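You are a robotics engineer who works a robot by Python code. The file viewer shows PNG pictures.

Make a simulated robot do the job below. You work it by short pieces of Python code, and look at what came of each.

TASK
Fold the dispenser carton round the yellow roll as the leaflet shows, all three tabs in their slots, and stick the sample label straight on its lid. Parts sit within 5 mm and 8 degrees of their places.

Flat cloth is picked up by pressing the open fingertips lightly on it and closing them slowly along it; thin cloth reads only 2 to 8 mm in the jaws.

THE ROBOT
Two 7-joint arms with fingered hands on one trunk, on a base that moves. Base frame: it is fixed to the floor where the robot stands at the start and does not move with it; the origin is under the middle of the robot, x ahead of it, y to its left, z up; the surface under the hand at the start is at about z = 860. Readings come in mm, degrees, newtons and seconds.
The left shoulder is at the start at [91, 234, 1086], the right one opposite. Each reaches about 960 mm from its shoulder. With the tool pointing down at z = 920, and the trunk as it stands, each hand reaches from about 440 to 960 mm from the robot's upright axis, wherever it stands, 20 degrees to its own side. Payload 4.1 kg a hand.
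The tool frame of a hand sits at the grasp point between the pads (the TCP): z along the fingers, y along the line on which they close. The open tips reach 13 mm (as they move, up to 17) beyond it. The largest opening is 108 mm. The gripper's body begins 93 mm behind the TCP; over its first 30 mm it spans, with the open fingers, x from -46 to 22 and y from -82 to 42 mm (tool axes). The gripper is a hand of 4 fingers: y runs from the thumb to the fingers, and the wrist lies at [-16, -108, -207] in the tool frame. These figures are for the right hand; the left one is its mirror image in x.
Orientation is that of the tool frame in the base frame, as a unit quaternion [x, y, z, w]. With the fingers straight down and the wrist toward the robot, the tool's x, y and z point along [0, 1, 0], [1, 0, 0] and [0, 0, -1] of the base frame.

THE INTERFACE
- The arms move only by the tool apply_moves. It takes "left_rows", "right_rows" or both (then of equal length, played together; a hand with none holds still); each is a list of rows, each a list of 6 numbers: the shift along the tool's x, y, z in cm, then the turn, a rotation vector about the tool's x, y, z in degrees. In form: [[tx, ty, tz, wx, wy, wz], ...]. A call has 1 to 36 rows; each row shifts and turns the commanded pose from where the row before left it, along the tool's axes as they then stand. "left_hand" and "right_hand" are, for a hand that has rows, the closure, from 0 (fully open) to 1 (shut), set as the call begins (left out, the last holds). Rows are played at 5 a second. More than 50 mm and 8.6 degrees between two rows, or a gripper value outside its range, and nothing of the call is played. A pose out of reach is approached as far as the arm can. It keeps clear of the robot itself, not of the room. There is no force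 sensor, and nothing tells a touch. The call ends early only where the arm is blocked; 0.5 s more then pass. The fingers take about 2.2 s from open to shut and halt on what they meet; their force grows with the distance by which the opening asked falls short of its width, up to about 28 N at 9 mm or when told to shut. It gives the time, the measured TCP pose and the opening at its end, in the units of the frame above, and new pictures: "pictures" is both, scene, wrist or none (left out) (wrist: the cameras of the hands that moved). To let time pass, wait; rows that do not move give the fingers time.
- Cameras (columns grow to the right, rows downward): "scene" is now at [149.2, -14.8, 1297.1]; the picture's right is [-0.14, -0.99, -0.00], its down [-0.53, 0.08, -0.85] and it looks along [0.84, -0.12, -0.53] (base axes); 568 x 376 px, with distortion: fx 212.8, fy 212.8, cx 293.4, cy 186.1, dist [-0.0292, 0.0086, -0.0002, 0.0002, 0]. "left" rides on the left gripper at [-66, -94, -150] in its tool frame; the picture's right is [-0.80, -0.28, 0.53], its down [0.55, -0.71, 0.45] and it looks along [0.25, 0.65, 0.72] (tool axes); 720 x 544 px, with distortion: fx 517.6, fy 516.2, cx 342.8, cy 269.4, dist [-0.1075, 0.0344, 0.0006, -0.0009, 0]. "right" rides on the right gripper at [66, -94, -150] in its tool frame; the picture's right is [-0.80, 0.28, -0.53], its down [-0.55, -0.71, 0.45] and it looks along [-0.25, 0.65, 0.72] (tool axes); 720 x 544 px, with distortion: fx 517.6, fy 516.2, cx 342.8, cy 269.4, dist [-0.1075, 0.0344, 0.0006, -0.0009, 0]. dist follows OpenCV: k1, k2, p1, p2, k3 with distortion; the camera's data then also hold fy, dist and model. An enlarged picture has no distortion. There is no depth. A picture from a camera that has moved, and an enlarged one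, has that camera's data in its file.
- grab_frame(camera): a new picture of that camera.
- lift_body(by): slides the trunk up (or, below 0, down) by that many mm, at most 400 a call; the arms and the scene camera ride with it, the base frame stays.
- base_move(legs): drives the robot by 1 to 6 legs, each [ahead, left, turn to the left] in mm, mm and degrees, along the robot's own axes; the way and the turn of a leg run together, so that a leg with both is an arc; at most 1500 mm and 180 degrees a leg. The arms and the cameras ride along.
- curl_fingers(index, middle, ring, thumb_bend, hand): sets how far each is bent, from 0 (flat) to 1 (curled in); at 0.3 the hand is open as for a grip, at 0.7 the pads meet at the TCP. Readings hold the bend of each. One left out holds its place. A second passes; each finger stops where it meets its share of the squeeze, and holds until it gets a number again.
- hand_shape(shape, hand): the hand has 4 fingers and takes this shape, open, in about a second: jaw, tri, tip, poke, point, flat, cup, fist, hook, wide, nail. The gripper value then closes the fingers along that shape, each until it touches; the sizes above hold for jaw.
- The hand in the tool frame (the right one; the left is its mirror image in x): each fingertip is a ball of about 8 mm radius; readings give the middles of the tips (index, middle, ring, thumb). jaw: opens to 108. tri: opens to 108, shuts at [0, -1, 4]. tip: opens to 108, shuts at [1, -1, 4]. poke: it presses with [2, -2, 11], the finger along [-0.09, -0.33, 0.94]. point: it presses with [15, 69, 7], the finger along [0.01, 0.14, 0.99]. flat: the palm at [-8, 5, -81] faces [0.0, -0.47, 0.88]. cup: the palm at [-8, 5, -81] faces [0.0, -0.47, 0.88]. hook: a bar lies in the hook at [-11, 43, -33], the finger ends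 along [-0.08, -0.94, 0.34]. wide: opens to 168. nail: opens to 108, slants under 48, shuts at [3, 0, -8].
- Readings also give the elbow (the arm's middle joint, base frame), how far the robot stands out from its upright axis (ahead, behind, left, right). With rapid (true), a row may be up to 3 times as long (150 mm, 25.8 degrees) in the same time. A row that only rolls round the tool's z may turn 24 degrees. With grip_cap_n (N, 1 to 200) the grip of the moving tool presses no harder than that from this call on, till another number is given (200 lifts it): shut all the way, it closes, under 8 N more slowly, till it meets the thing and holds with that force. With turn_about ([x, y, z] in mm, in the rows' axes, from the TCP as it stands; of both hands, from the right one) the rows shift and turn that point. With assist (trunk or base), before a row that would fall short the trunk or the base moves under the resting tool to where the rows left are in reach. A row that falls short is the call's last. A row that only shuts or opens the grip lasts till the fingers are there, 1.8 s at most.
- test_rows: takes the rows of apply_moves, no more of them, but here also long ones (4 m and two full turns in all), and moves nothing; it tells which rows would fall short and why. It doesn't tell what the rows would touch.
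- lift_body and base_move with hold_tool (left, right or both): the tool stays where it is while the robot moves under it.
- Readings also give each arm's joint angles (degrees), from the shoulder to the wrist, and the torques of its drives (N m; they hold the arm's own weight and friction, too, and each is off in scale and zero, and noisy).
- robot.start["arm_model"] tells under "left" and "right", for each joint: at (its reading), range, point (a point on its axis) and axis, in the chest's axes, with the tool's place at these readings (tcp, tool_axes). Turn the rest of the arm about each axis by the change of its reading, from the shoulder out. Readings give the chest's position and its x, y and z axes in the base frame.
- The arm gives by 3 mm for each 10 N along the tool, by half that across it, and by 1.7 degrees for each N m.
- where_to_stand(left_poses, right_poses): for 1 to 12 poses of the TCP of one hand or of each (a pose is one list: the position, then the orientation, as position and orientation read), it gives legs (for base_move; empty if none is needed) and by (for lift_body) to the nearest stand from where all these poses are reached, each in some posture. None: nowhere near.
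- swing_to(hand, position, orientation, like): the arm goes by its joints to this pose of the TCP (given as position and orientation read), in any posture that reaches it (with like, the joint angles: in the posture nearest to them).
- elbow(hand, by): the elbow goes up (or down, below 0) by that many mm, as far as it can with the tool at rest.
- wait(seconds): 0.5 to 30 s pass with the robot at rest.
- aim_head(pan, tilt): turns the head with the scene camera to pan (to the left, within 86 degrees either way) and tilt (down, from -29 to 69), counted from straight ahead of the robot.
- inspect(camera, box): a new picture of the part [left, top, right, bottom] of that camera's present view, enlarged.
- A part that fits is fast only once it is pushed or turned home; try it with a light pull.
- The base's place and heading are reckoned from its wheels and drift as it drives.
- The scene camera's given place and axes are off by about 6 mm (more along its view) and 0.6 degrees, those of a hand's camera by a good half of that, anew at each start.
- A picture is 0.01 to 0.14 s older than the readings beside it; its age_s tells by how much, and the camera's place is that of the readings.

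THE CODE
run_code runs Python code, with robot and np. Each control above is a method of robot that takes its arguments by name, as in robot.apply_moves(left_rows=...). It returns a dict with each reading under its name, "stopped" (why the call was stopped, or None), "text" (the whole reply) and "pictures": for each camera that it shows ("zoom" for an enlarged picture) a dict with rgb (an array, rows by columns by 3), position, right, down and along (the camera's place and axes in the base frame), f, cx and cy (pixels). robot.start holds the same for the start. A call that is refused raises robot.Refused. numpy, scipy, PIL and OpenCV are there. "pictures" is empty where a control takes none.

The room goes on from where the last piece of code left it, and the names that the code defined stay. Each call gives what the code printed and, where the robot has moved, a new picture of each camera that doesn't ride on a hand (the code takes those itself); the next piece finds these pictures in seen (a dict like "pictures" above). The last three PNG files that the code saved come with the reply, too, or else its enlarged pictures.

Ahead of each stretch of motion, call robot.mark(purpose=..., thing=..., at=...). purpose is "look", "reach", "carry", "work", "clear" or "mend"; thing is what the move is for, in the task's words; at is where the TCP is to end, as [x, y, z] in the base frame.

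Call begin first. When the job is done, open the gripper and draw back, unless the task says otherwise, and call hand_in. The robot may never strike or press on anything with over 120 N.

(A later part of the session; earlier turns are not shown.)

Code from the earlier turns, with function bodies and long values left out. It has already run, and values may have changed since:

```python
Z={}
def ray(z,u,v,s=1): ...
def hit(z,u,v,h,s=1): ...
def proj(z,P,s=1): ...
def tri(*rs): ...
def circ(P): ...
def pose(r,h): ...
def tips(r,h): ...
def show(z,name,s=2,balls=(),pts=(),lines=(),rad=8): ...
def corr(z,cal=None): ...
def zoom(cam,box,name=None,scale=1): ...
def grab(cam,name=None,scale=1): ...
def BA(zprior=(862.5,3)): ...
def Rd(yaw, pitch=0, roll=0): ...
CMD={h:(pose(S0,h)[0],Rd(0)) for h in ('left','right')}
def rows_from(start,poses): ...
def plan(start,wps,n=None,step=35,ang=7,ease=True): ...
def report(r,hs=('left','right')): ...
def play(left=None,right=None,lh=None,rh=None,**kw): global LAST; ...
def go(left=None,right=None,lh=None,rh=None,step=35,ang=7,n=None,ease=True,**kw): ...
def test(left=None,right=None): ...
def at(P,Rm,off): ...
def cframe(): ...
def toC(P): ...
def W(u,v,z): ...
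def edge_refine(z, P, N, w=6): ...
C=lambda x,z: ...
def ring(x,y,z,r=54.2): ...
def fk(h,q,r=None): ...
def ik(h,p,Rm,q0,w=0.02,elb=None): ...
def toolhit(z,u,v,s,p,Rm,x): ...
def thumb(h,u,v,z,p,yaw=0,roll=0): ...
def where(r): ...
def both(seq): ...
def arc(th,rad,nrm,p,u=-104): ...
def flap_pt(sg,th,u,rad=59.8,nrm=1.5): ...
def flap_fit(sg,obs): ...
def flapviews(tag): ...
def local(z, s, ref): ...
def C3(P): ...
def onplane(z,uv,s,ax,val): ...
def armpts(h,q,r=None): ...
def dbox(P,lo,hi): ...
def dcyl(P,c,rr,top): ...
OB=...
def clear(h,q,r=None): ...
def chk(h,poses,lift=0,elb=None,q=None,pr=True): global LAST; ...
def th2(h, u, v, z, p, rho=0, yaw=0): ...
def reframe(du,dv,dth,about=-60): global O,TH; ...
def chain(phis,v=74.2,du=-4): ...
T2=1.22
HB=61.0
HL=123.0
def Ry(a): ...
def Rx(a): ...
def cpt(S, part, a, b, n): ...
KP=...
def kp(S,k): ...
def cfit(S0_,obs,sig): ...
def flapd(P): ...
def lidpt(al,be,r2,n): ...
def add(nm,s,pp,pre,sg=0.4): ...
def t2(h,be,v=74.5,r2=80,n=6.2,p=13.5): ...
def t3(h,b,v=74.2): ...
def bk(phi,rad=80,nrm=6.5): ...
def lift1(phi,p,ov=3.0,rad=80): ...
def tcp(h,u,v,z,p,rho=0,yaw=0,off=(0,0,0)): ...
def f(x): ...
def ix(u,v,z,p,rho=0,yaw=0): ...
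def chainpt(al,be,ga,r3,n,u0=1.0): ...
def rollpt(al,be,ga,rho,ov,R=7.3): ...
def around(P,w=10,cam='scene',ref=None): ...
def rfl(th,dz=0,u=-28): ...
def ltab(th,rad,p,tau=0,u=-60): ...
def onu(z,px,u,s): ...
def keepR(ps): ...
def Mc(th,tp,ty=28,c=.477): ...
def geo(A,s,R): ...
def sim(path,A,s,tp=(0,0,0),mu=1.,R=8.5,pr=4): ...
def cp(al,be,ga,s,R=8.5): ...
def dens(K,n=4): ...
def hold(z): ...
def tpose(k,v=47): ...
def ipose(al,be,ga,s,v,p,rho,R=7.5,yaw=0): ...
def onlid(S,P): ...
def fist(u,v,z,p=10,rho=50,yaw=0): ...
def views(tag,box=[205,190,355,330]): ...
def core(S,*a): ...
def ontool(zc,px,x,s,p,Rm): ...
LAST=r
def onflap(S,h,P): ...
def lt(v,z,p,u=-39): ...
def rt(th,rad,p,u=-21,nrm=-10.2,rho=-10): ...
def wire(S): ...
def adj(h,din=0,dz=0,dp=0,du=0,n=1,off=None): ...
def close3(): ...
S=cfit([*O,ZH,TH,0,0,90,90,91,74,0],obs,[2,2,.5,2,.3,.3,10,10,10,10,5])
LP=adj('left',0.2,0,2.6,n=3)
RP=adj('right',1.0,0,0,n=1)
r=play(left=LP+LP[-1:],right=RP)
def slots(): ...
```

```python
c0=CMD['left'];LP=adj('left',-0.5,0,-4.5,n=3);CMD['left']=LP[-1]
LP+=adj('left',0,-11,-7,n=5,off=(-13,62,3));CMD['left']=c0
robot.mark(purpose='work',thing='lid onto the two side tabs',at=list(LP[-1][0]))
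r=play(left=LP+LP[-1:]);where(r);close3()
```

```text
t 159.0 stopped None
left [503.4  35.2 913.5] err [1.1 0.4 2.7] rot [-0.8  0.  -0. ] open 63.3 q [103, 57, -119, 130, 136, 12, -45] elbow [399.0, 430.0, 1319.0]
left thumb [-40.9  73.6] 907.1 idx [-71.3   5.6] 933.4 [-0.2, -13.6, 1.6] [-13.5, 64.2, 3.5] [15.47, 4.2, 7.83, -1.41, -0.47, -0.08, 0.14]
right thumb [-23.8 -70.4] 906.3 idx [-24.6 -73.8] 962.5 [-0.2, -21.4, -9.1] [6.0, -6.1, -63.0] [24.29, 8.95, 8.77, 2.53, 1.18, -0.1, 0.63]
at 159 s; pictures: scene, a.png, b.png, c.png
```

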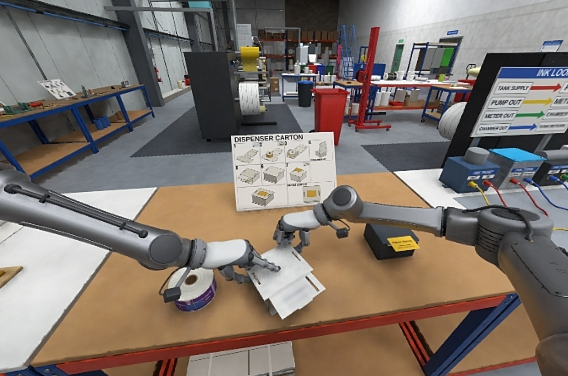

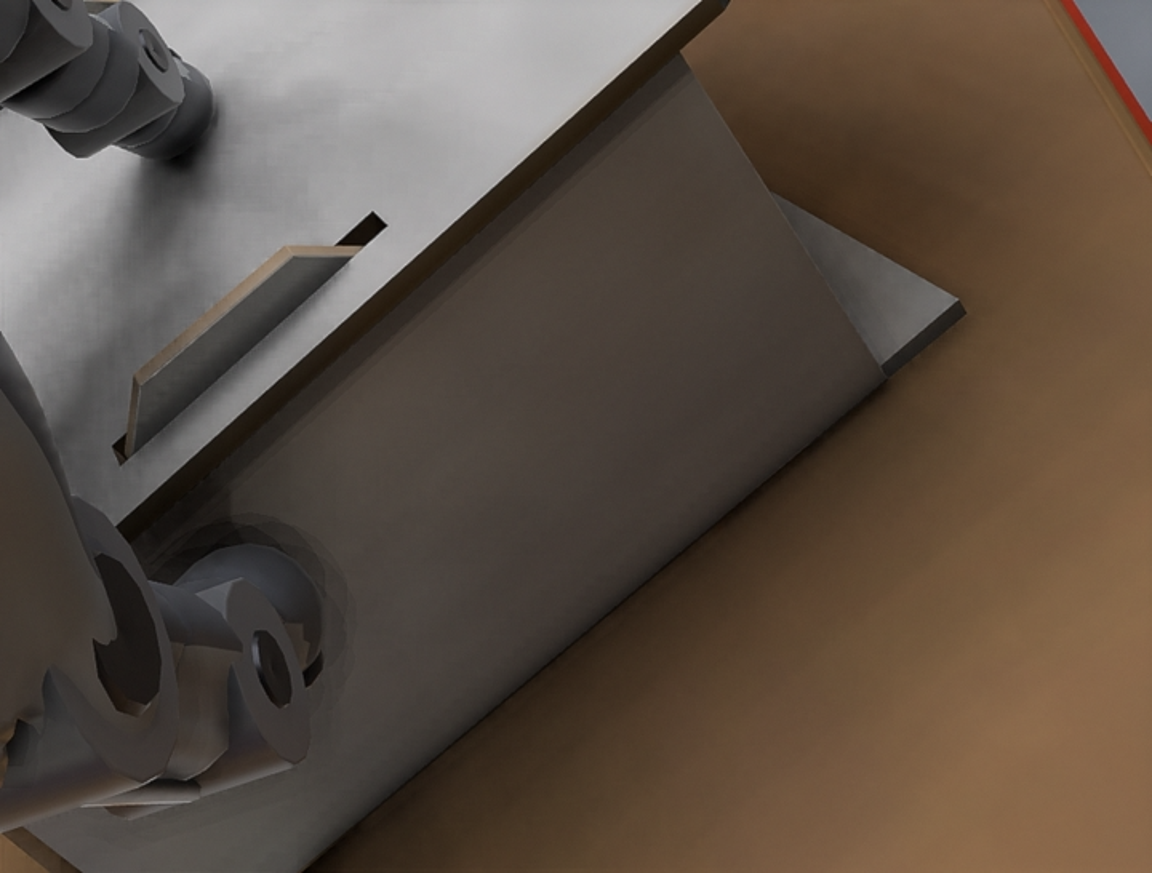

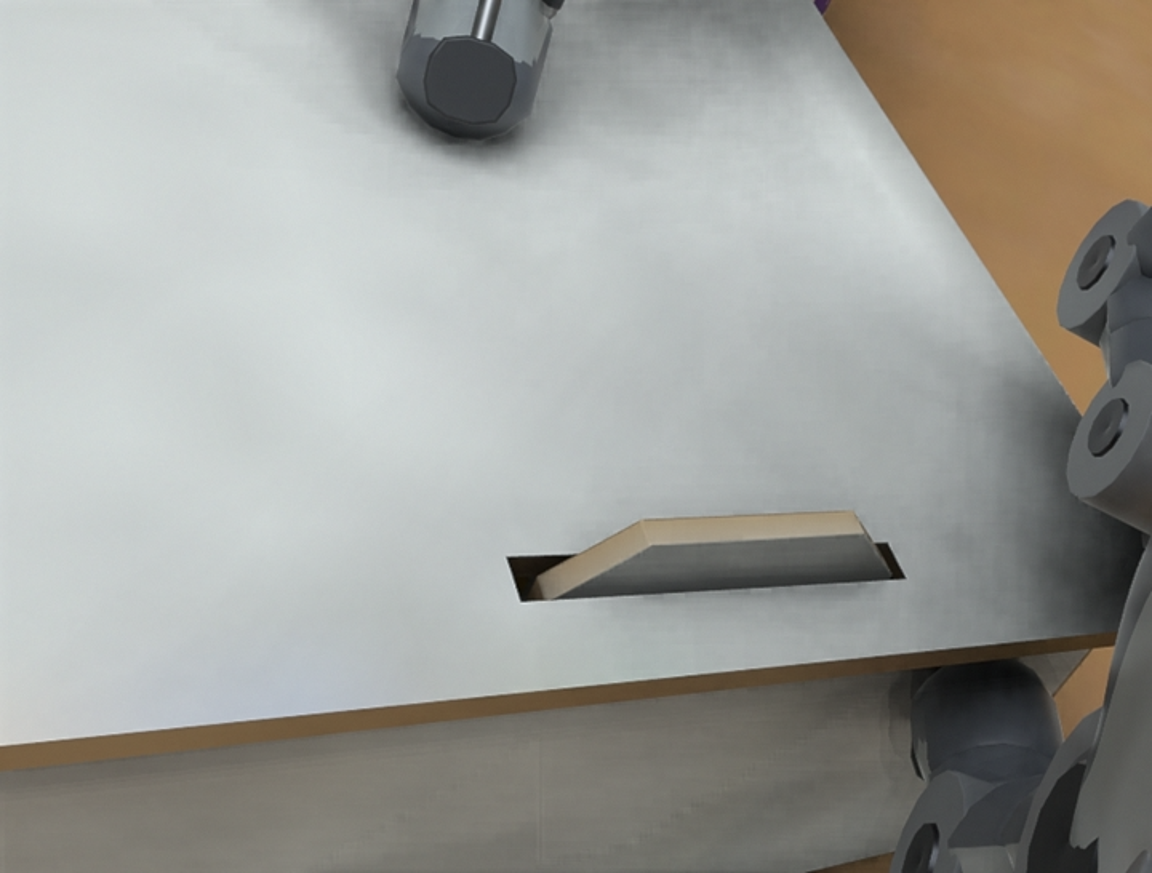

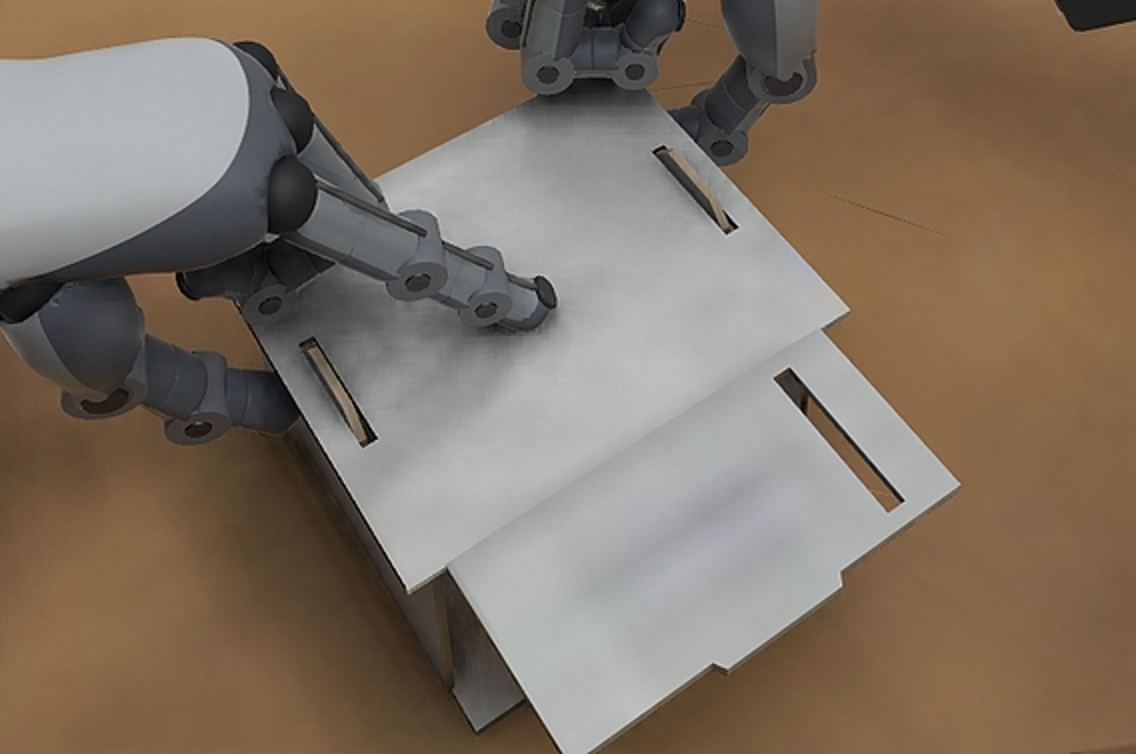

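```python
views('A',[200,170,350,320])
print(KP)
print(LAST['text'][:2500])
```

```text
{'baseFL': ('base', -132.2, 61), 'baseFR': ('base', -132.2, -61), 's1': ('base', -119.2, 21), 's2': ('base', -119.2, -21), 's3': ('base', -124.7, -21), 's4': ('base', -124.7, 21), 'baseBL': ('base', 0, 61), 'baseBR': ('base', 0, -61), 'LsF': ('L', -118.8, 59.7), 'LsB': ('L', -1.8, 59.7), 'RsF': ('R', -118.8, 59.7), 'RsB': ('R', -1.8, 59.7), 'lidNL': ('lid', -0.5, 71.8), 'lidNR': ('lid', -0.5, -71.8), 'lidFL': ('lid', 123.4, 71.8), 'lidFR': ('lid', 123.4, -71.8), 'frFL': ('front', 59.7, 60.8), 'frFR': ('front', 59.7, -60.8), 'sl1': ('lid', 82, 63.2), 'sl2': ('lid', 82, 58.5), 'sl3': ('lid', 42.1, 58.5), 'sl4': ('lid', 42.1, 63.2), 'sr1': ('lid', 82, -58.5), 'sr2': ('lid', 82, -63.2), 'sr3': ('lid', 42.1, -63.2), 'sr4': ('lid', 42.1, -58.5), 'core': ('base', -60, 0), 'Lt1': ('L', -42.2, 59.7), 'Lt2': ('L', -42.2, 63.7), 'Lt3': ('L', -49.6, 70.8), 'Lt4': ('L', -71.2, 70.8), 'Lt5': ('L', -78.4, 63.7), 'Lt6': ('L', -78.4, 59.7), 'Rt1': ('R', -42.2, 59.7), 'Rt2': ('R', -42.2, 63.7), 'Rt3': ('R', -49.6, 70.8), 'Rt4': ('R', -71.2, 70.8), 'Rt5': ('R', -78.4, 63.7), 'Rt6': ('R', -78.4, 59.7)}
time_s: 159.0
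left_position: [503.4, 35.2, 913.5]
left_orientation: [0.977, 0.107, 0.02, 0.182]
left_opening: 63.3
left_shape: fingers
left_bend: [0.28, 0.93, 0.95, 0.64]
left_fingertips: [[-13.5, 64.2, 3.5], [9.5, -4.0, -51.0], [28.4, -7.4, -60.4], [-0.2, -13.6, 1.6]]
left_joint angles: [103.1, 56.9, -119.1, 129.7, 136.5, 11.5, -45.3]
left_joint torques: [15.47, 4.2, 7.83, -1.41, -0.47, -0.08, 0.14]
left_elbow: [399.2, 429.6, 1319.0]
right_position: [583.8, -51.7, 904.7]
right_orientation: [0.109, 0.978, 0.171, -0.051]
right_opening: 41.3
right_shape: fingers
right_bend: [1.0, 0.93, 0.95, 0.48]
right_fingertips: [[6.0, -6.1, -63.0], [-9.2, -4.1, -50.7], [-26.6, -7.7, -59.7], [-0.2, -21.4, -9.1]]
right_joint angles: [60.6, 54.8, -73.3, 91.3, -49.1, 36.6, 121.8]
right_joint torques: [24.29, 8.95, 8.77, 2.53, 1.18, -0.1, 0.63]
right_elbow: [373.6, -483.0, 1103.2]
left joints allow a turn about the tool's z of: [270.0, -40.0]
trunk travel left (down, up): [-683.0, 257.0]
robot x, y, heading: [2.4, 2.2, -0.2]
stands out: [666.0, 289.0, 509.0, 555.0]
chest position: [4.1, 0.1, 1173.9]
chest axes: [[1.0, 0.0001, -0.0039], [-0.0001, 1.0, 0.0004], [0.0039, -0.0004, 1.0]]
head pan, tilt: [-8.3, 32.0]
at 159 s; pictures: a.png, b.png, c.png
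```

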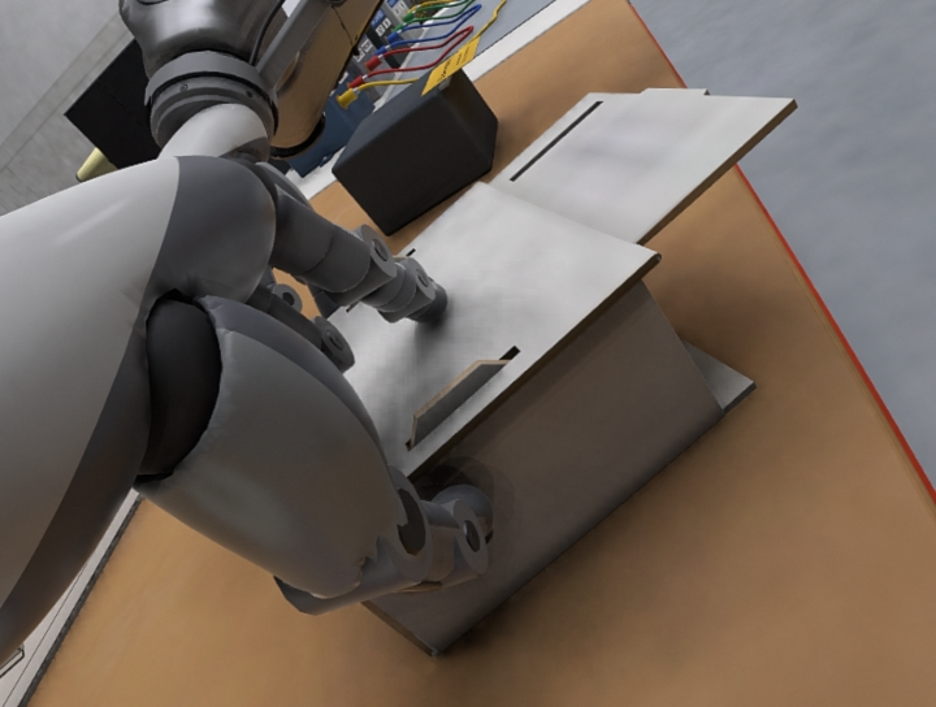

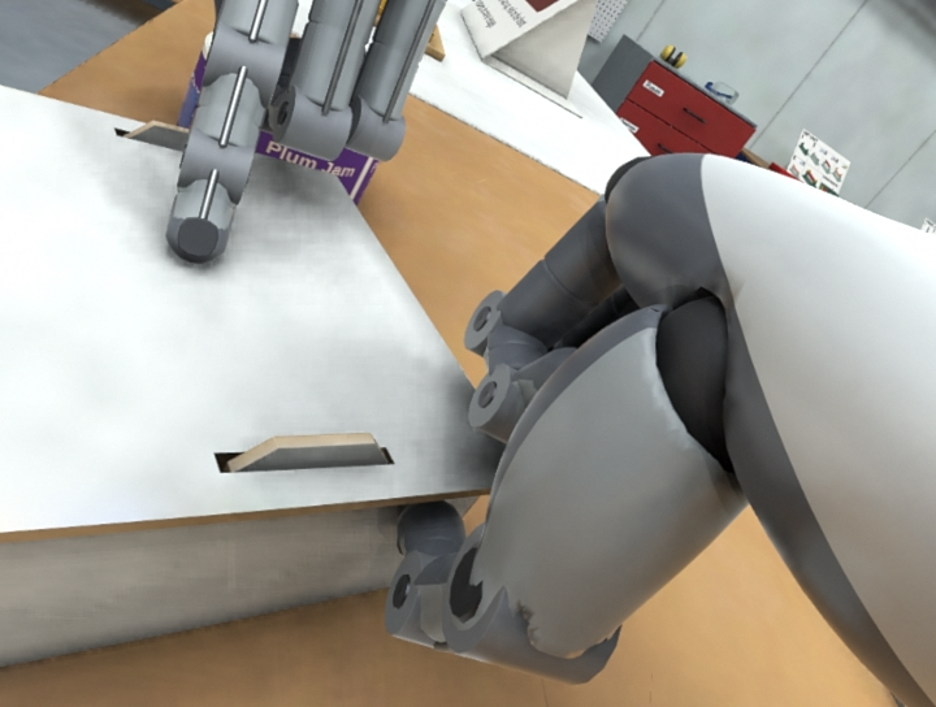

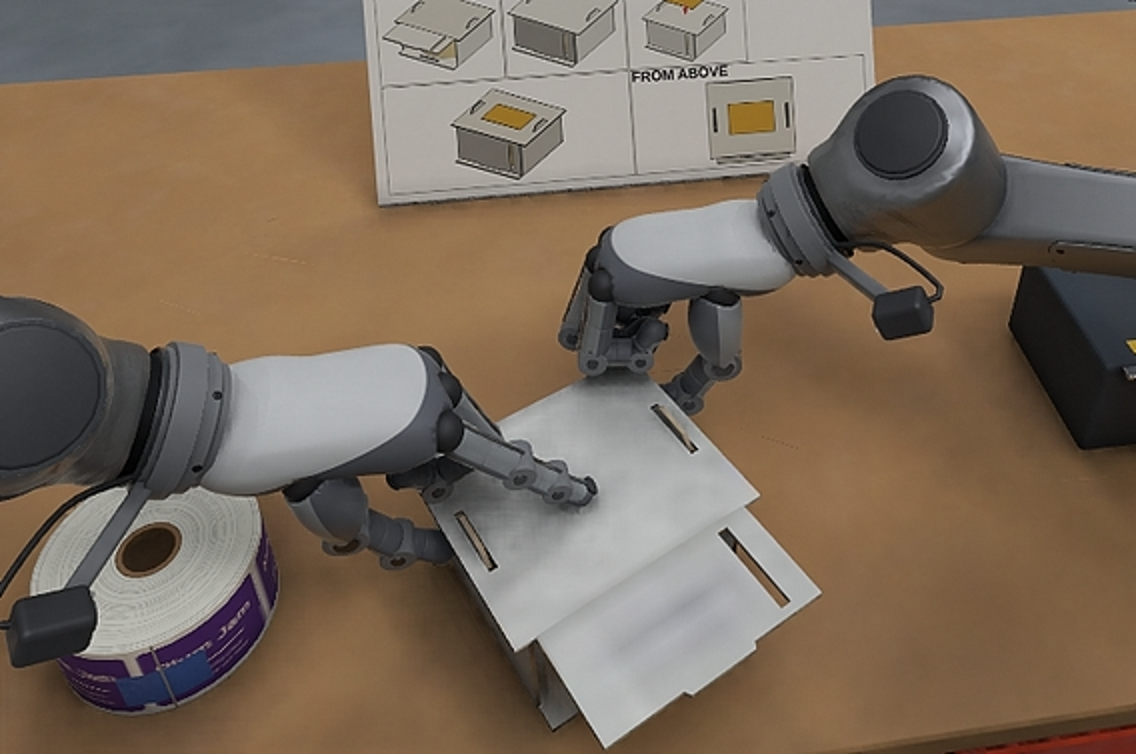

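```python
S1=S.copy();S1[9]=89
obs=[(Z['LA'],1.3,{'lidFL_o':(659,254),'lidFR_o':(481,181),'frFL_o':(793,98),'frFR_o':(589,94),'baseFL':(754,381),'sl1_o':(521,351)}),
(Z['RA'],1.3,{'sr1_o':(215,454),'sr2_o':(220,473),'sr3_o':(395,463)}),
(Z['sA'],2,{'lidFL_o':(510,650),'lidFR_o':(759,495),'frFL_o':(605,747),'frFR_o':(820,592),'lidNR_o':(646,372),'baseFL':(553,729)})]
S=cfit(S1,obs,[2,2,0.3,2,0.3,0.3,1,1,1,3,5])
print(HB,HL,T2)
```

```text
x 569.2±0.6, y -1.2±0.6, z 862.6±0.3, yaw 26.1±0.1, tilt -0.1±0.2, roll 0.2±0.1, L 91.0±1.0, R 91.1±1.0, back 89.5±0.3, lid 88.5±0.4, front 0.1±0.5 cams [-1.1 -0.5 -0.4  1.1  0.2  0.7 -0.   0.1 -0.9]
   off scene lidFL_o [ 2.  -0.1]
   off scene lidNR_o [-10.4 -10.2]
61.0 123.0 1.22
at 159 s; pictures: none, as the robot has not moved
```

```python
Z['tl']=corr(zoom('left',[295,255,415,365]));Z['tr']=corr(zoom('right',[155,305,315,385]));Z['tf']=corr(zoom('left',[440,160,600,330]))
show(Z['tl'],'a.png',1.6,lines=wire(S));show(Z['tr'],'b.png',1.6,lines=wire(S));show(Z['tf'],'c.png',1.6,lines=wire(S))
where(LAST)
print(CMD['left'][0],CMD['right'][0])
```

```text
left thumb [-40.9  73.6] 907.1 idx [-71.3   5.6] 933.4 [-0.2, -13.6, 1.6] [-13.5, 64.2, 3.5] [15.47, 4.2, 7.83, -1.41, -0.47, -0.08, 0.14]
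right thumb [-23.8 -70.4] 906.3 idx [-24.6 -73.8] 962.5 [-0.2, -21.4, -9.1] [6.0, -6.1, -63.0] [24.29, 8.95, 8.77, 2.53, 1.18, -0.1, 0.63]
[502.3  34.8 910.8] [585.  -51.8 905.4]
at 159 s; pictures: a.png, b.png, c.png
```

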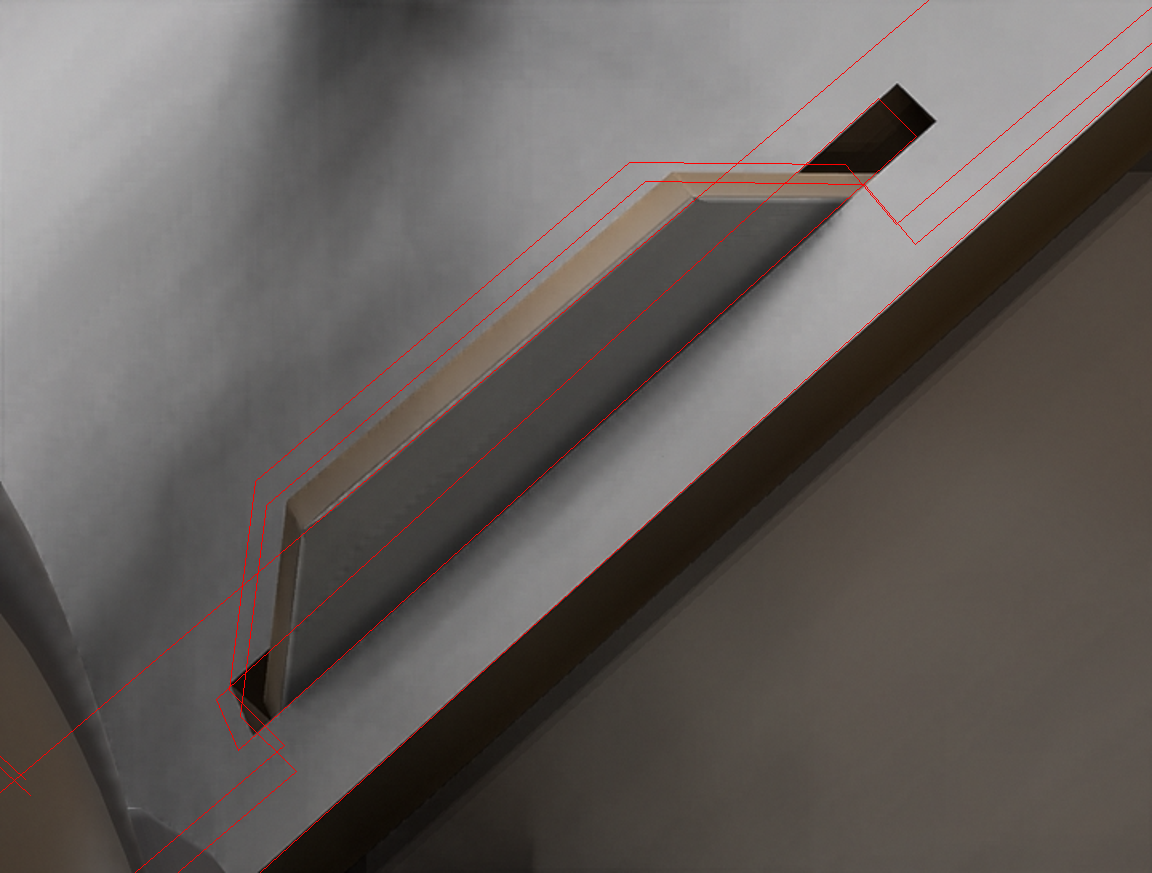

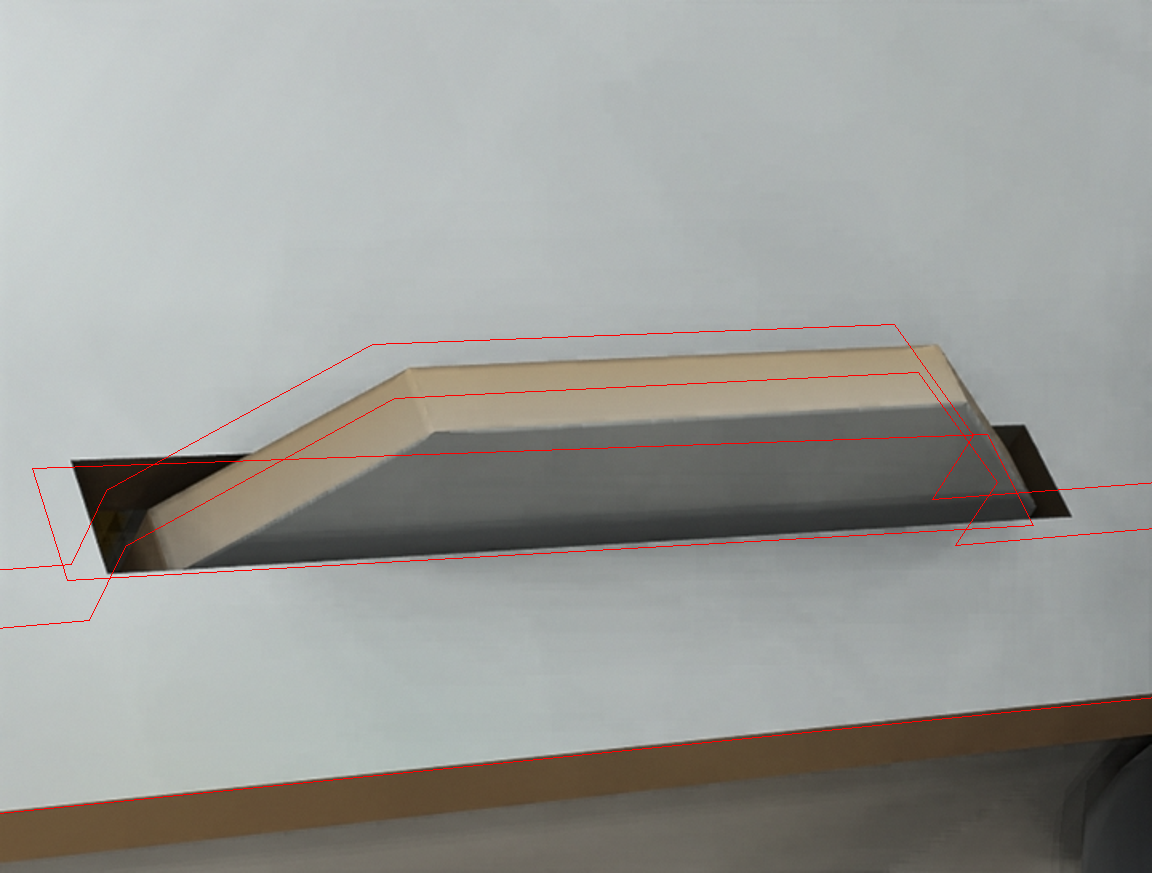

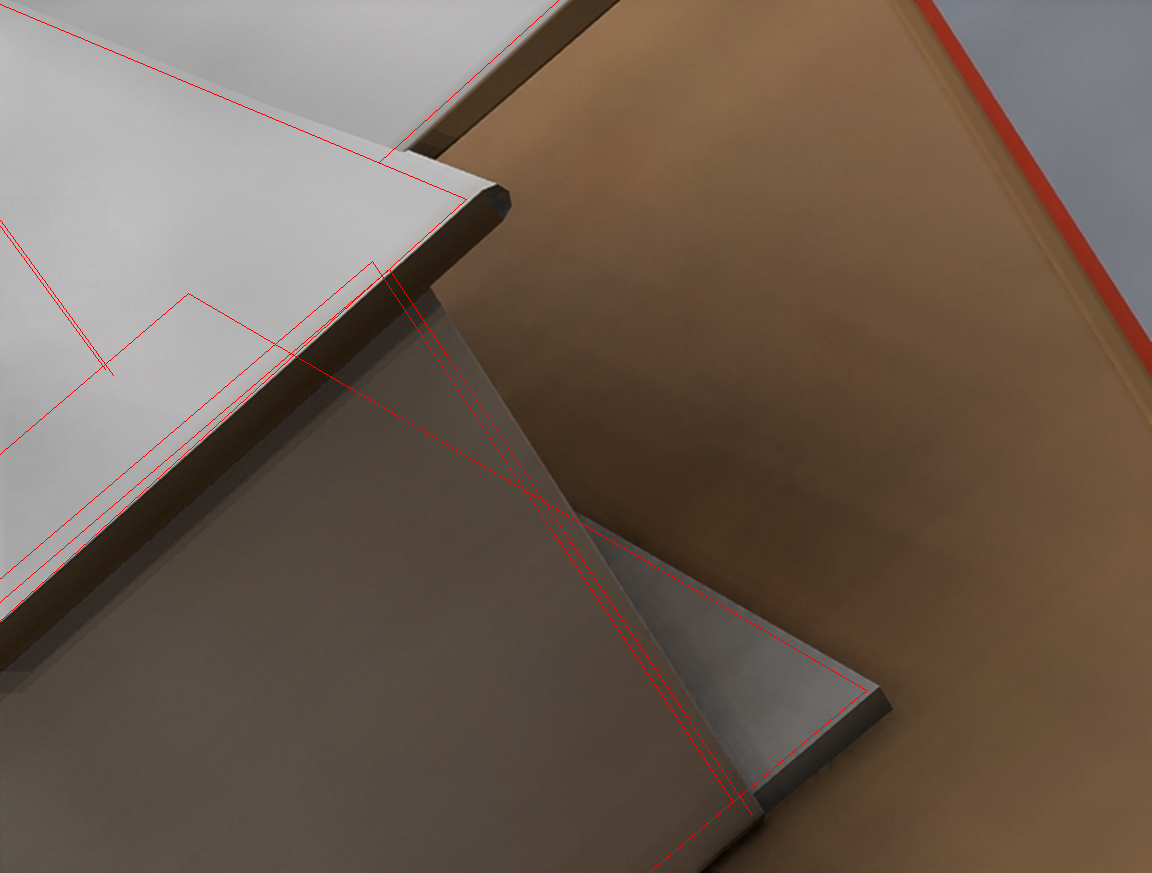

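```python
print(OB.keys())
p,Rm=pose(LAST,'right')
zr=corr(Z['RA']);zs=corr(Z['sA'])
for a,b in [((485,318),(591,362)),((490,392),(641,362)),((402,592),(693,406)),((466,583),(722,372))]:
    try:
        P=tri([(zr,a[0]/1.3,a[1]/1.3),(zs,b[0]/2,b[1]/2)])
        print(P)
    except Exception as e: print(e)
```

```text
dict_keys(['disp', 'label', 'table', 'purple', 'leaflet', 'roll', 'flap'])
unsupported operand type(s) for *: 'dict' and 'dict'
unsupported operand type(s) for *: 'dict' and 'dict'
unsupported operand type(s) for *: 'dict' and 'dict'
unsupported operand type(s) for *: 'dict' and 'dict'
at 159 s; pictures: none, as the robot has not moved
```

```python
for a,b in [((485,318),(591,362)),((490,392),(641,362)),((402,592),(693,406)),((466,583),(722,372))]:
    P,e=tri(ray(zr,*a,1.3),ray(zs,*b,2));print(Rm.T@(P-p),e, ontool(zr,a,19,1.3,p,Rm))
O=np.array(S[:2]);TH=S[3]
TB=np.array([0.2,-13.6,1.6])
def ft(ga,r,v=-10,p=15,rho=45,yaw=0,lid=178,R=8.5):
    B=cp(89.5,lid-89.5,ga,123+r,R);return tcp('right',B[0],v,B[1],p,rho,yaw,off=TB)
for yaw in (0,-15):
  for rho_end in (40,50):
    print('yaw',yaw,'rho',rho_end)
    chk('right',[tcp('right',-24,-90,925,25,-10,-37,off=TB),tcp('right',-110,-100,965,20,10,-20,off=TB),ft(-5,45,rho=20,yaw=yaw),ft(30,45,rho=30,yaw=yaw),ft(60,45,rho=rho_end-5,yaw=yaw),ft(90,38,rho=rho_end,yaw=yaw)])
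```

```text
[ 16.6  23.  -37.9] [0.2, 0.2] [ 19.   16.4 -44.4]
[ 13.   -3.9 -46.2] [0.6, 0.6] [ 19.  -15.5 -60.2]
[  7.1 -43.8 -22.9] [1.1, 1.1] [ 19.  -54.9 -52.9]
[ 10.4 -49.7 -55. ] [1.0, 1.0] [ 19.  -57.3 -72.7]
yaw 0 rho 40
right [590. -81. 931.] [ 61.  58. -71.  90. -46.  41. 120.] 0.0 elb 1117 [(70, 'forearm', 'disp'), (70, 'housing', 'disp')]
right [ 512. -128.  972.] [ 50.  69. -59. 106. -44.  47.  97.] 0.0 elb 1119 [(81, 'housing', 'disp'), (84, 'housing', 'label')]
right [417. -73. 948.] [ 53.  66. -64. 119. -59.  45.  96.] 0.0 elb 1116 [(113, 'forearm', 'label'), (116, 'forearm', 'disp')]
right [416. -73. 920.] [ 45.  67. -62. 122. -64.  37.  86.] 0.0 elb 1090 [(88, 'forearm', 'label'), (94, 'forearm', 'disp')]
right [427. -68. 899.] [ 41.  65. -61. 120. -66.  35.  80.] 0.0 elb 1067 [(71, 'forearm', 'label'), (77, 'cam', 'table')]
right [445. -59. 894.] [ 39.  62. -60. 118. -66.  33.  74.] 0.0 elb 1049 [(59, 'cam', 'table'), (60, 'forearm', 'label')]
yaw 0 rho 50
right [590. -81. 931.] [ 61.  58. -71.  90. -46.  41. 120.] 0.0 elb 1117 [(70, 'forearm', 'disp'), (70, 'housing', 'disp')]
right [ 512. -128.  972.] [ 50.  69. -59. 106. -44.  47.  97.] 0.0 elb 1119 [(81, 'housing', 'disp'), (84, 'housing', 'label')]
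right [417. -73. 948.] [ 53.  66. -64. 119. -59.  45.  96.] 0.0 elb 1116 [(113, 'forearm', 'label'), (116, 'forearm', 'disp')]
right [416. -73. 920.] [ 45.  67. -62. 122. -64.  37.  86.] 0.0 elb 1090 [(88, 'forearm', 'label'), (94, 'forearm', 'disp')]
right [426. -68. 899.] [ 34.  65. -57. 122. -67.  30.  69.] 0.0 elb 1045 [(57, 'cam', 'table'), (68, 'housing', 'table')]
right [445. -59. 894.] [ 31.  62. -55. 120. -66.  29.  62.] 0.0 elb 1023 [(36, 'cam', 'table'), (52, 'housing', 'table')]
yaw -15 rho 40
right [590. -81. 931.] [ 61.  58. -71.  90. -46.  41. 120.] 0.0 elb 1117 [(70, 'forearm', 'disp'), (70, 'housing', 'disp')]
right [ 512. -128.  972.] [ 50.  69. -59. 106. -44.  47.  97.] 0.0 elb 1119 [(81, 'housing', 'disp'), (84, 'housing', 'label')]
right [420. -72. 949.] [ 50.  70. -65. 124. -63.  30. 106.] 0.0 elb 1121 [(111, 'forearm', 'label'), (116, 'forearm', 'disp')]
right [419. -73. 921.] [ 39.  69. -61. 125. -66.  24.  93.] 0.0 elb 1082 [(88, 'forearm', 'label'), (96, 'housing', 'table')]
right [429. -67. 901.] [ 33.  66. -59. 123. -66.  23.  84.] 0.0 elb 1048 [(64, 'housing', 'table'), (73, 'cam', 'table')]
right [448. -58. 896.] [ 30.  62. -56. 120. -65.  23.  77.] 0.0 elb 1021 [(47, 'housing', 'table'), (50, 'cam', 'table')]
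yaw -15 rho 50
right [590. -81. 931.] [ 61.  58. -71.  90. -46.  41. 120.] 0.0 elb 1117 [(70, 'forearm', 'disp'), (70, 'housing', 'disp')]
right [ 512. -128.  972.] [ 50.  69. -59. 106. -44.  47.  97.] 0.0 elb 1119 [(81, 'housing', 'disp'), (84, 'housing', 'label')]
right [420. -72. 949.] [ 50.  70. -65. 124. -63.  30. 106.] 0.0 elb 1121 [(111, 'forearm', 'label'), (116, 'forearm', 'disp')]
right [419. -73. 921.] [ 39.  69. -61. 125. -66.  24.  93.] 0.0 elb 1082 [(88, 'forearm', 'label'), (96, 'housing', 'table')]
right [428. -68. 901.] [ 22.  62. -51. 124. -64.  22.  69.] 0.0 elb 1005 [(41, 'housing', 'table'), (49, 'forearm', 'table')]
right [447. -59. 896.] [ 19.  58. -48. 120. -63.  23.  62.] 0.0 elb 975 [(23, 'housing', 'table'), (28, 'forearm', 'table')]
at 159 s; pictures: none, as the robot has not moved
```

```python
TN=np.array([-0.2,-21.4,-9.1])
hov=ft(0,52,rho=22,lid=178,R=8.5+6)
robot.mark(purpose='reach',thing='front flap of the dispenser carton',at=hov[0].tolist())
wp=[tcp('right',-25,-88,909,25,-10,-37,off=TN),tcp('right',-50,-98,935,23,-4,-31,off=TN),tcp('right',-125,-88,960,19,10,-14,off=TN),hov]
chk('right',wp)
r=go(right=wp,step=26,ang=6)
r=robot.curl_fingers(thumb_bend=0.62,hand='right');LAST=r
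where(r);views('B',[200,200,350,350])
```

```text
right [589. -69. 907.] [ 60.  56. -72.  89. -47.  39. 119.] 0.0 elb 1102 [(52, 'forearm', 'disp'), (58, 'housing', 'disp')]
right [569. -88. 934.] [ 58.  60. -68.  94. -46.  43. 112.] 0.0 elb 1109 [(65, 'housing', 'disp'), (66, 'forearm', 'disp')]
right [ 490. -113.  959.] [ 52.  67. -61. 107. -46.  49.  96.] 0.0 elb 1116 [(81, 'housing', 'disp'), (86, 'forearm', 'disp')]
right [410. -76. 950.] [ 52.  68. -63. 122. -60.  43.  95.] 0.0 elb 1119 [(116, 'forearm', 'label'), (120, 'forearm', 'disp')]
t 161.5 stopped None
right [408.7 -77.6 949.9] err [-1.4 -1.4 -0.3] rot [ 0.2 -0.4  0.1] open 40.8 q [52, 68, -64, 123, -61, 42, 96] elbow [304.0, -543.0, 1124.0]
left thumb [-40.5  73.5] 907.0 idx [-70.9   5.4] 933.1 [-0.2, -13.6, 1.6] [-13.5, 64.2, 3.5] [14.67, 5.21, 8.05, -2.21, -0.45, -0.19, 0.13]
right thumb [-177.6  -11.4] 947.3 idx [-205.7  -20.5] 1002.6 [0.9, -13.3, -0.9] [6.0, -6.1, -63.0] [18.14, 10.19, 7.68, 2.17, 1.36, -0.3, 0.53]
at 162 s; pictures: scene, a.png, b.png, c.png
```

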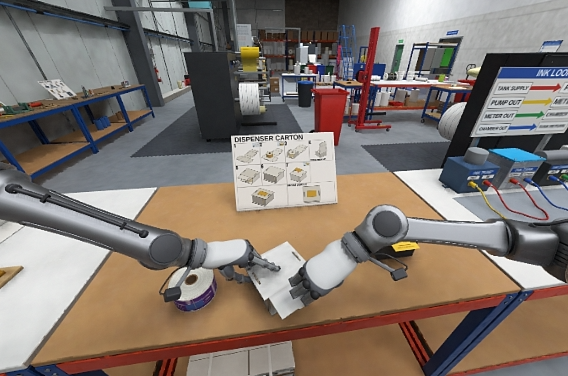

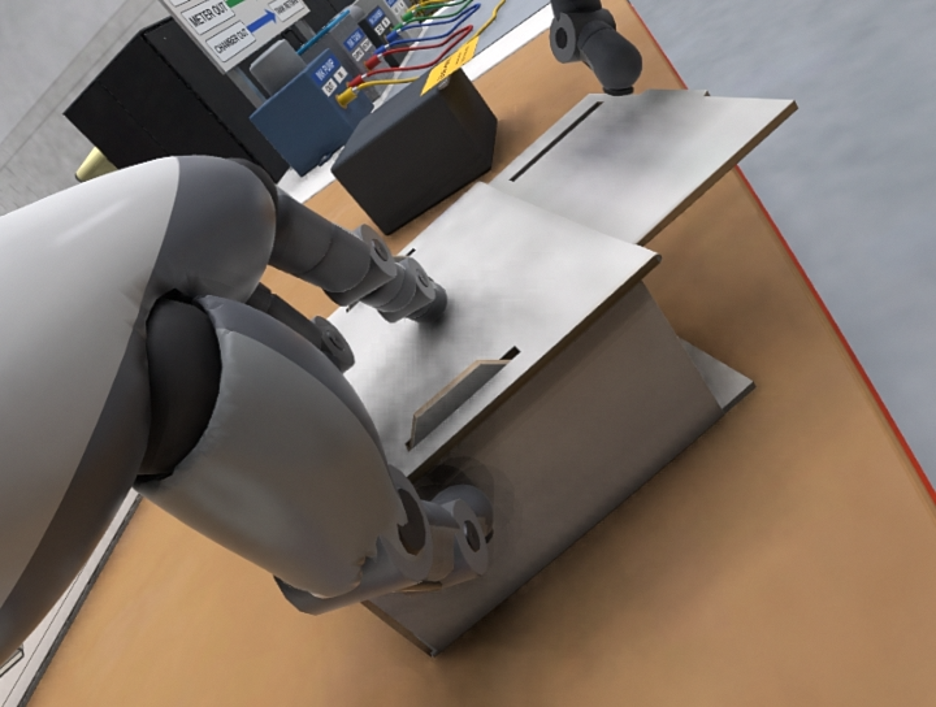

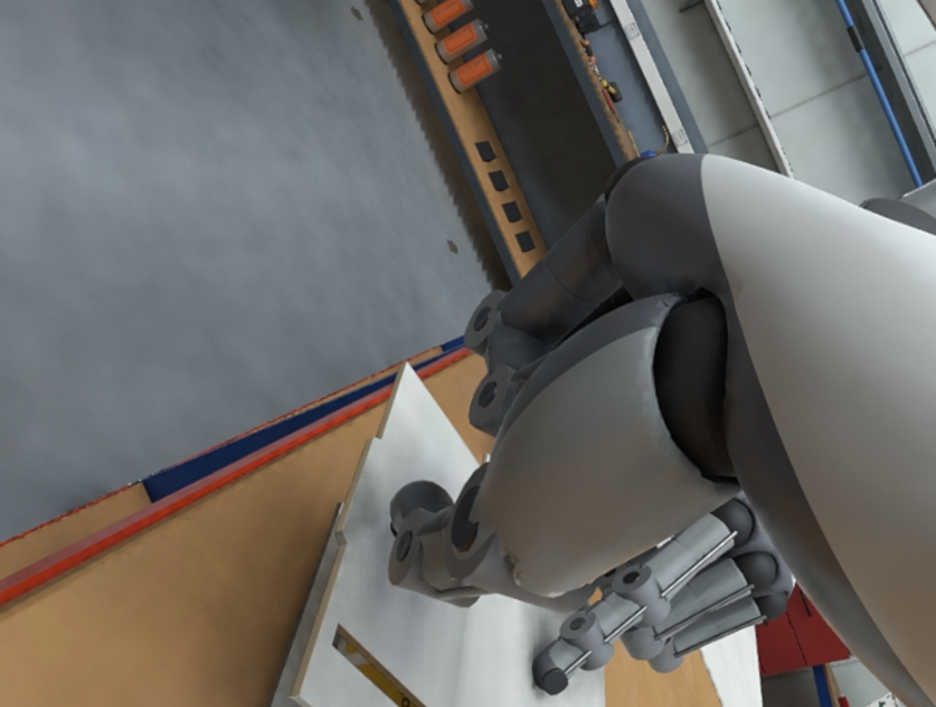

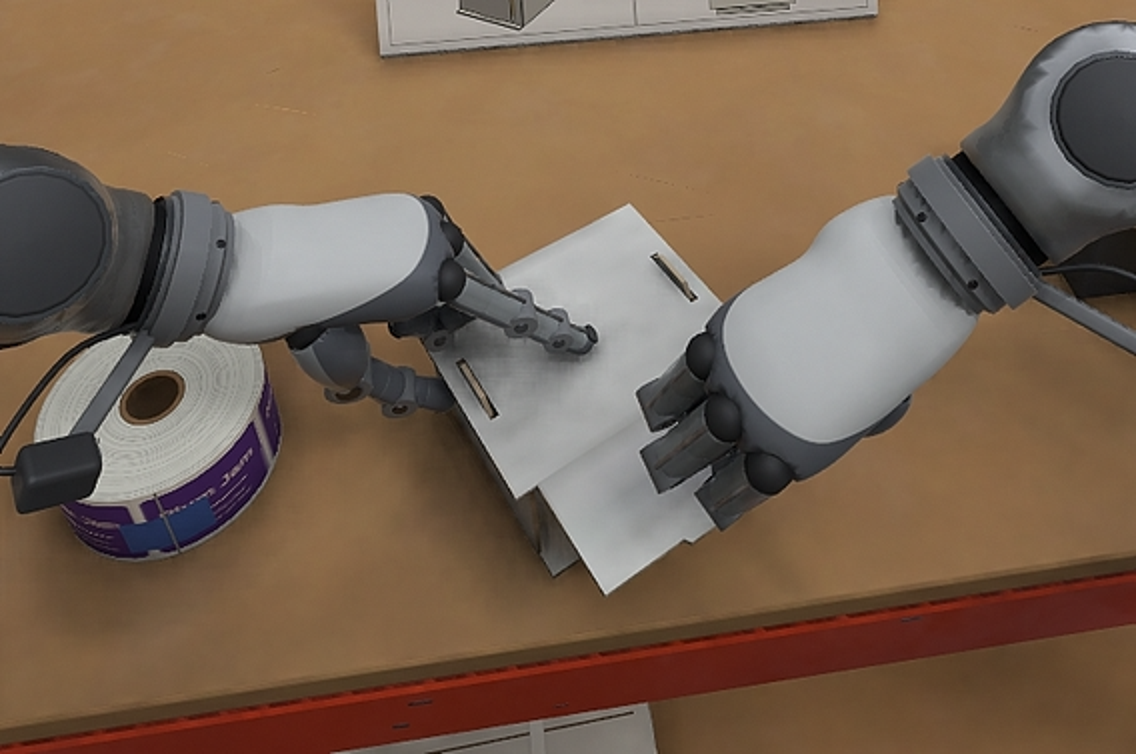

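```python
TB=np.array([0.9,-13.3,-0.9])
wp=[ft(0,48,rho=23,lid=178.5),ft(15,47,rho=26,lid=179),ft(30,45.5,rho=29,lid=179),ft(45,43.5,rho=32,lid=179),ft(58,41,rho=35,lid=179),ft(68,38,rho=37,lid=179)]
robot.mark(purpose='work',thing='front flap of the dispenser carton',at=wp[-1][0].tolist())
r=go(right=wp,step=8,ang=4)
where(r);views('C',[200,200,350,350])
```

```text
t 164.8 stopped None
right [433.4 -61.6 896.6] err [-2.1  1.7 -0.6] rot [-0.1 -0.   0.2] open 48.4 q [41, 64, -62, 120, -66, 33, 78] elbow [279.0, -548.0, 1063.0]
left thumb [-40.8  73. ] 904.5 idx [-70.3   5.4] 930.1 [-0.2, -13.6, 1.6] [-12.9, 63.5, 3.4] [15.83, 4.61, 8.02, -0.15, -0.43, -0.3, 0.21]
right thumb [-145.9  -12.8] 894.3 idx [-189.   -16.9] 940.3 [-0.8, -18.5, -1.4] [6.0, -6.1, -63.0] [17.7, 10.34, 7.89, 2.43, 1.01, -1.13, 0.29]
at 165 s; pictures: scene, a.png, b.png, c.png
```

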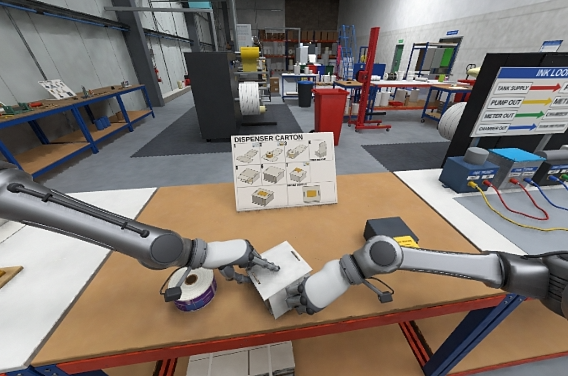

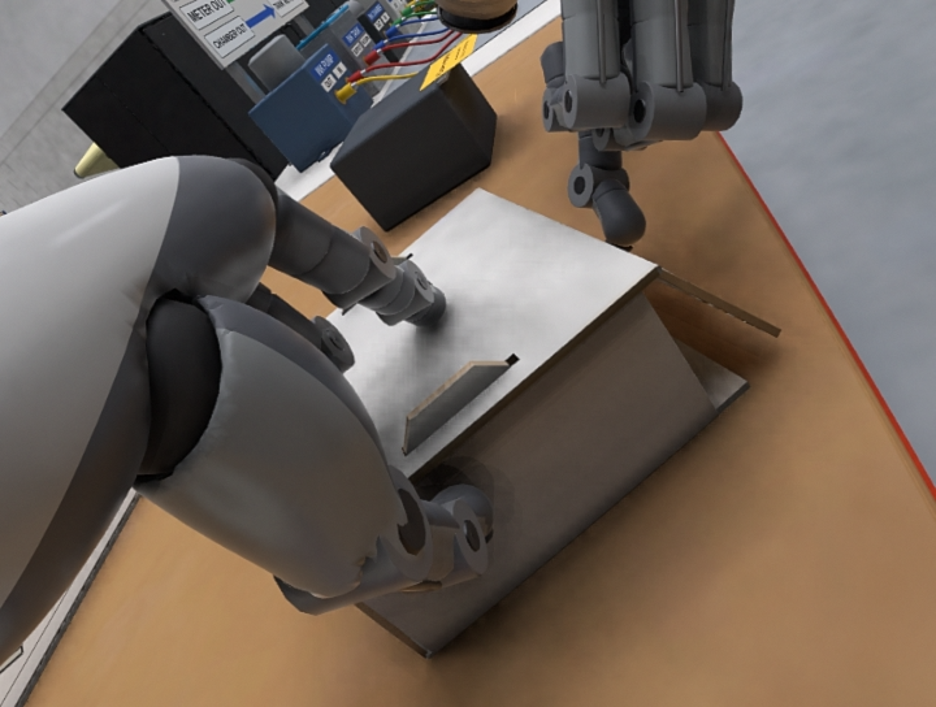

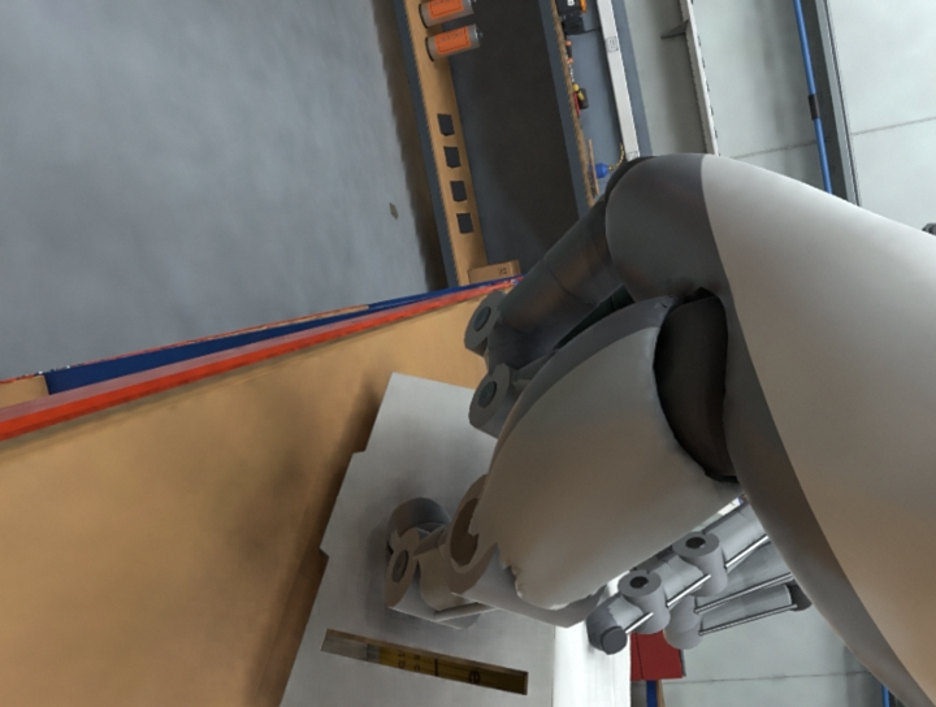

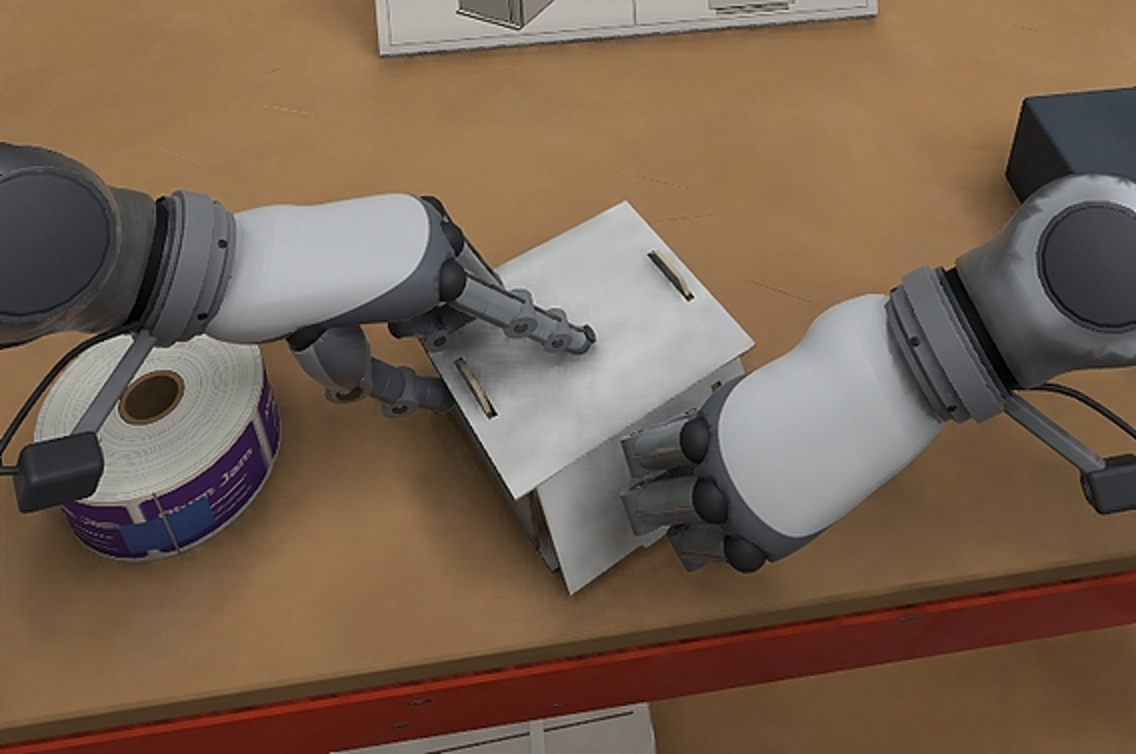

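```python
S1=S.copy();S1[9]=90;S1[10]=62
obs=[(Z['LC'],1.3,{'lidFL_o':(657,265),'lidFR_o':(478,187),'frFL_o':(781,331),'baseFL':(748,382),'sl1_o':(520,358)}),
(Z['RC'],1.3,{'frFL_o':(393,372)}),
(Z['sC'],2,{'lidFL_o':(514,499),'lidFR_o':(754,343),'frFL_o':(571,596),'lidNR_o':(625,201)})]
S=cfit(S1,obs,[3,3,0.3,3,0.3,0.3,1,1,1,3,15])
print(LAST['text'][:900])
for i in range(3):
    z=grab('right');print({k:v for k,v in z.items() if k in('age_s',)})
```

```text
x 570.6±0.6, y 0.4±0.7, z 862.6±0.3, yaw 26.6±0.1, tilt 0.0±0.2, roll 0.0±0.1, L 91.0±1.0, R 91.1±1.0, back 89.6±0.4, lid 90.2±0.4, front 64.4±0.5 cams [-0.1 -0.  -0.1  0.1  0.   0.2  0.1  0.1  0.2]
time_s: 164.8
left_position: [503.3, 34.7, 910.8]
left_orientation: [0.978, 0.106, 0.018, 0.179]
left_opening: 62.7
left_shape: fingers
left_bend: [0.29, 0.93, 0.95, 0.64]
left_fingertips: [[-12.9, 63.5, 3.4], [9.5, -4.0, -51.0], [28.4, -7.4, -60.4], [-0.2, -13.6, 1.6]]
left_joint angles: [103.4, 56.5, -119.6, 129.4, 136.9, 11.6, -45.3]
left_joint torques: [15.83, 4.61, 8.02, -0.15, -0.43, -0.3, 0.21]
left_elbow: [401.9, 427.9, 1321.8]
right_position: [433.4, -61.6, 896.6]
right_orientation: [-0.251, 0.907, 0.193, 0.278]
right_opening: 48.4
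right_shape: fingers
right_bend: [1.0, 0.93, 0.95, 0.41]
right_fingertips: [[6.0, -6.1, -63.0], [-9.2, -4.1, -50.7], [-26.6, -7.7, -59.7], [-0.8, -18.5, -1.4]]
right_joint angles: [41.0, 64.2, -61.9, 120.1, -66.0, 32.9, 77.9]
right_joint torques: [17.7, 10.34, 7.89, 2.43, 1.01, -1.13, 0.29]
right_elbow: [279.4, -548.1, 1062.8]
right joints allow a tur
{'age_s': 0.034}
{'age_s': 0.034}
{'age_s': 0.034}
at 165 s; pictures: none, as the robot has not moved
```

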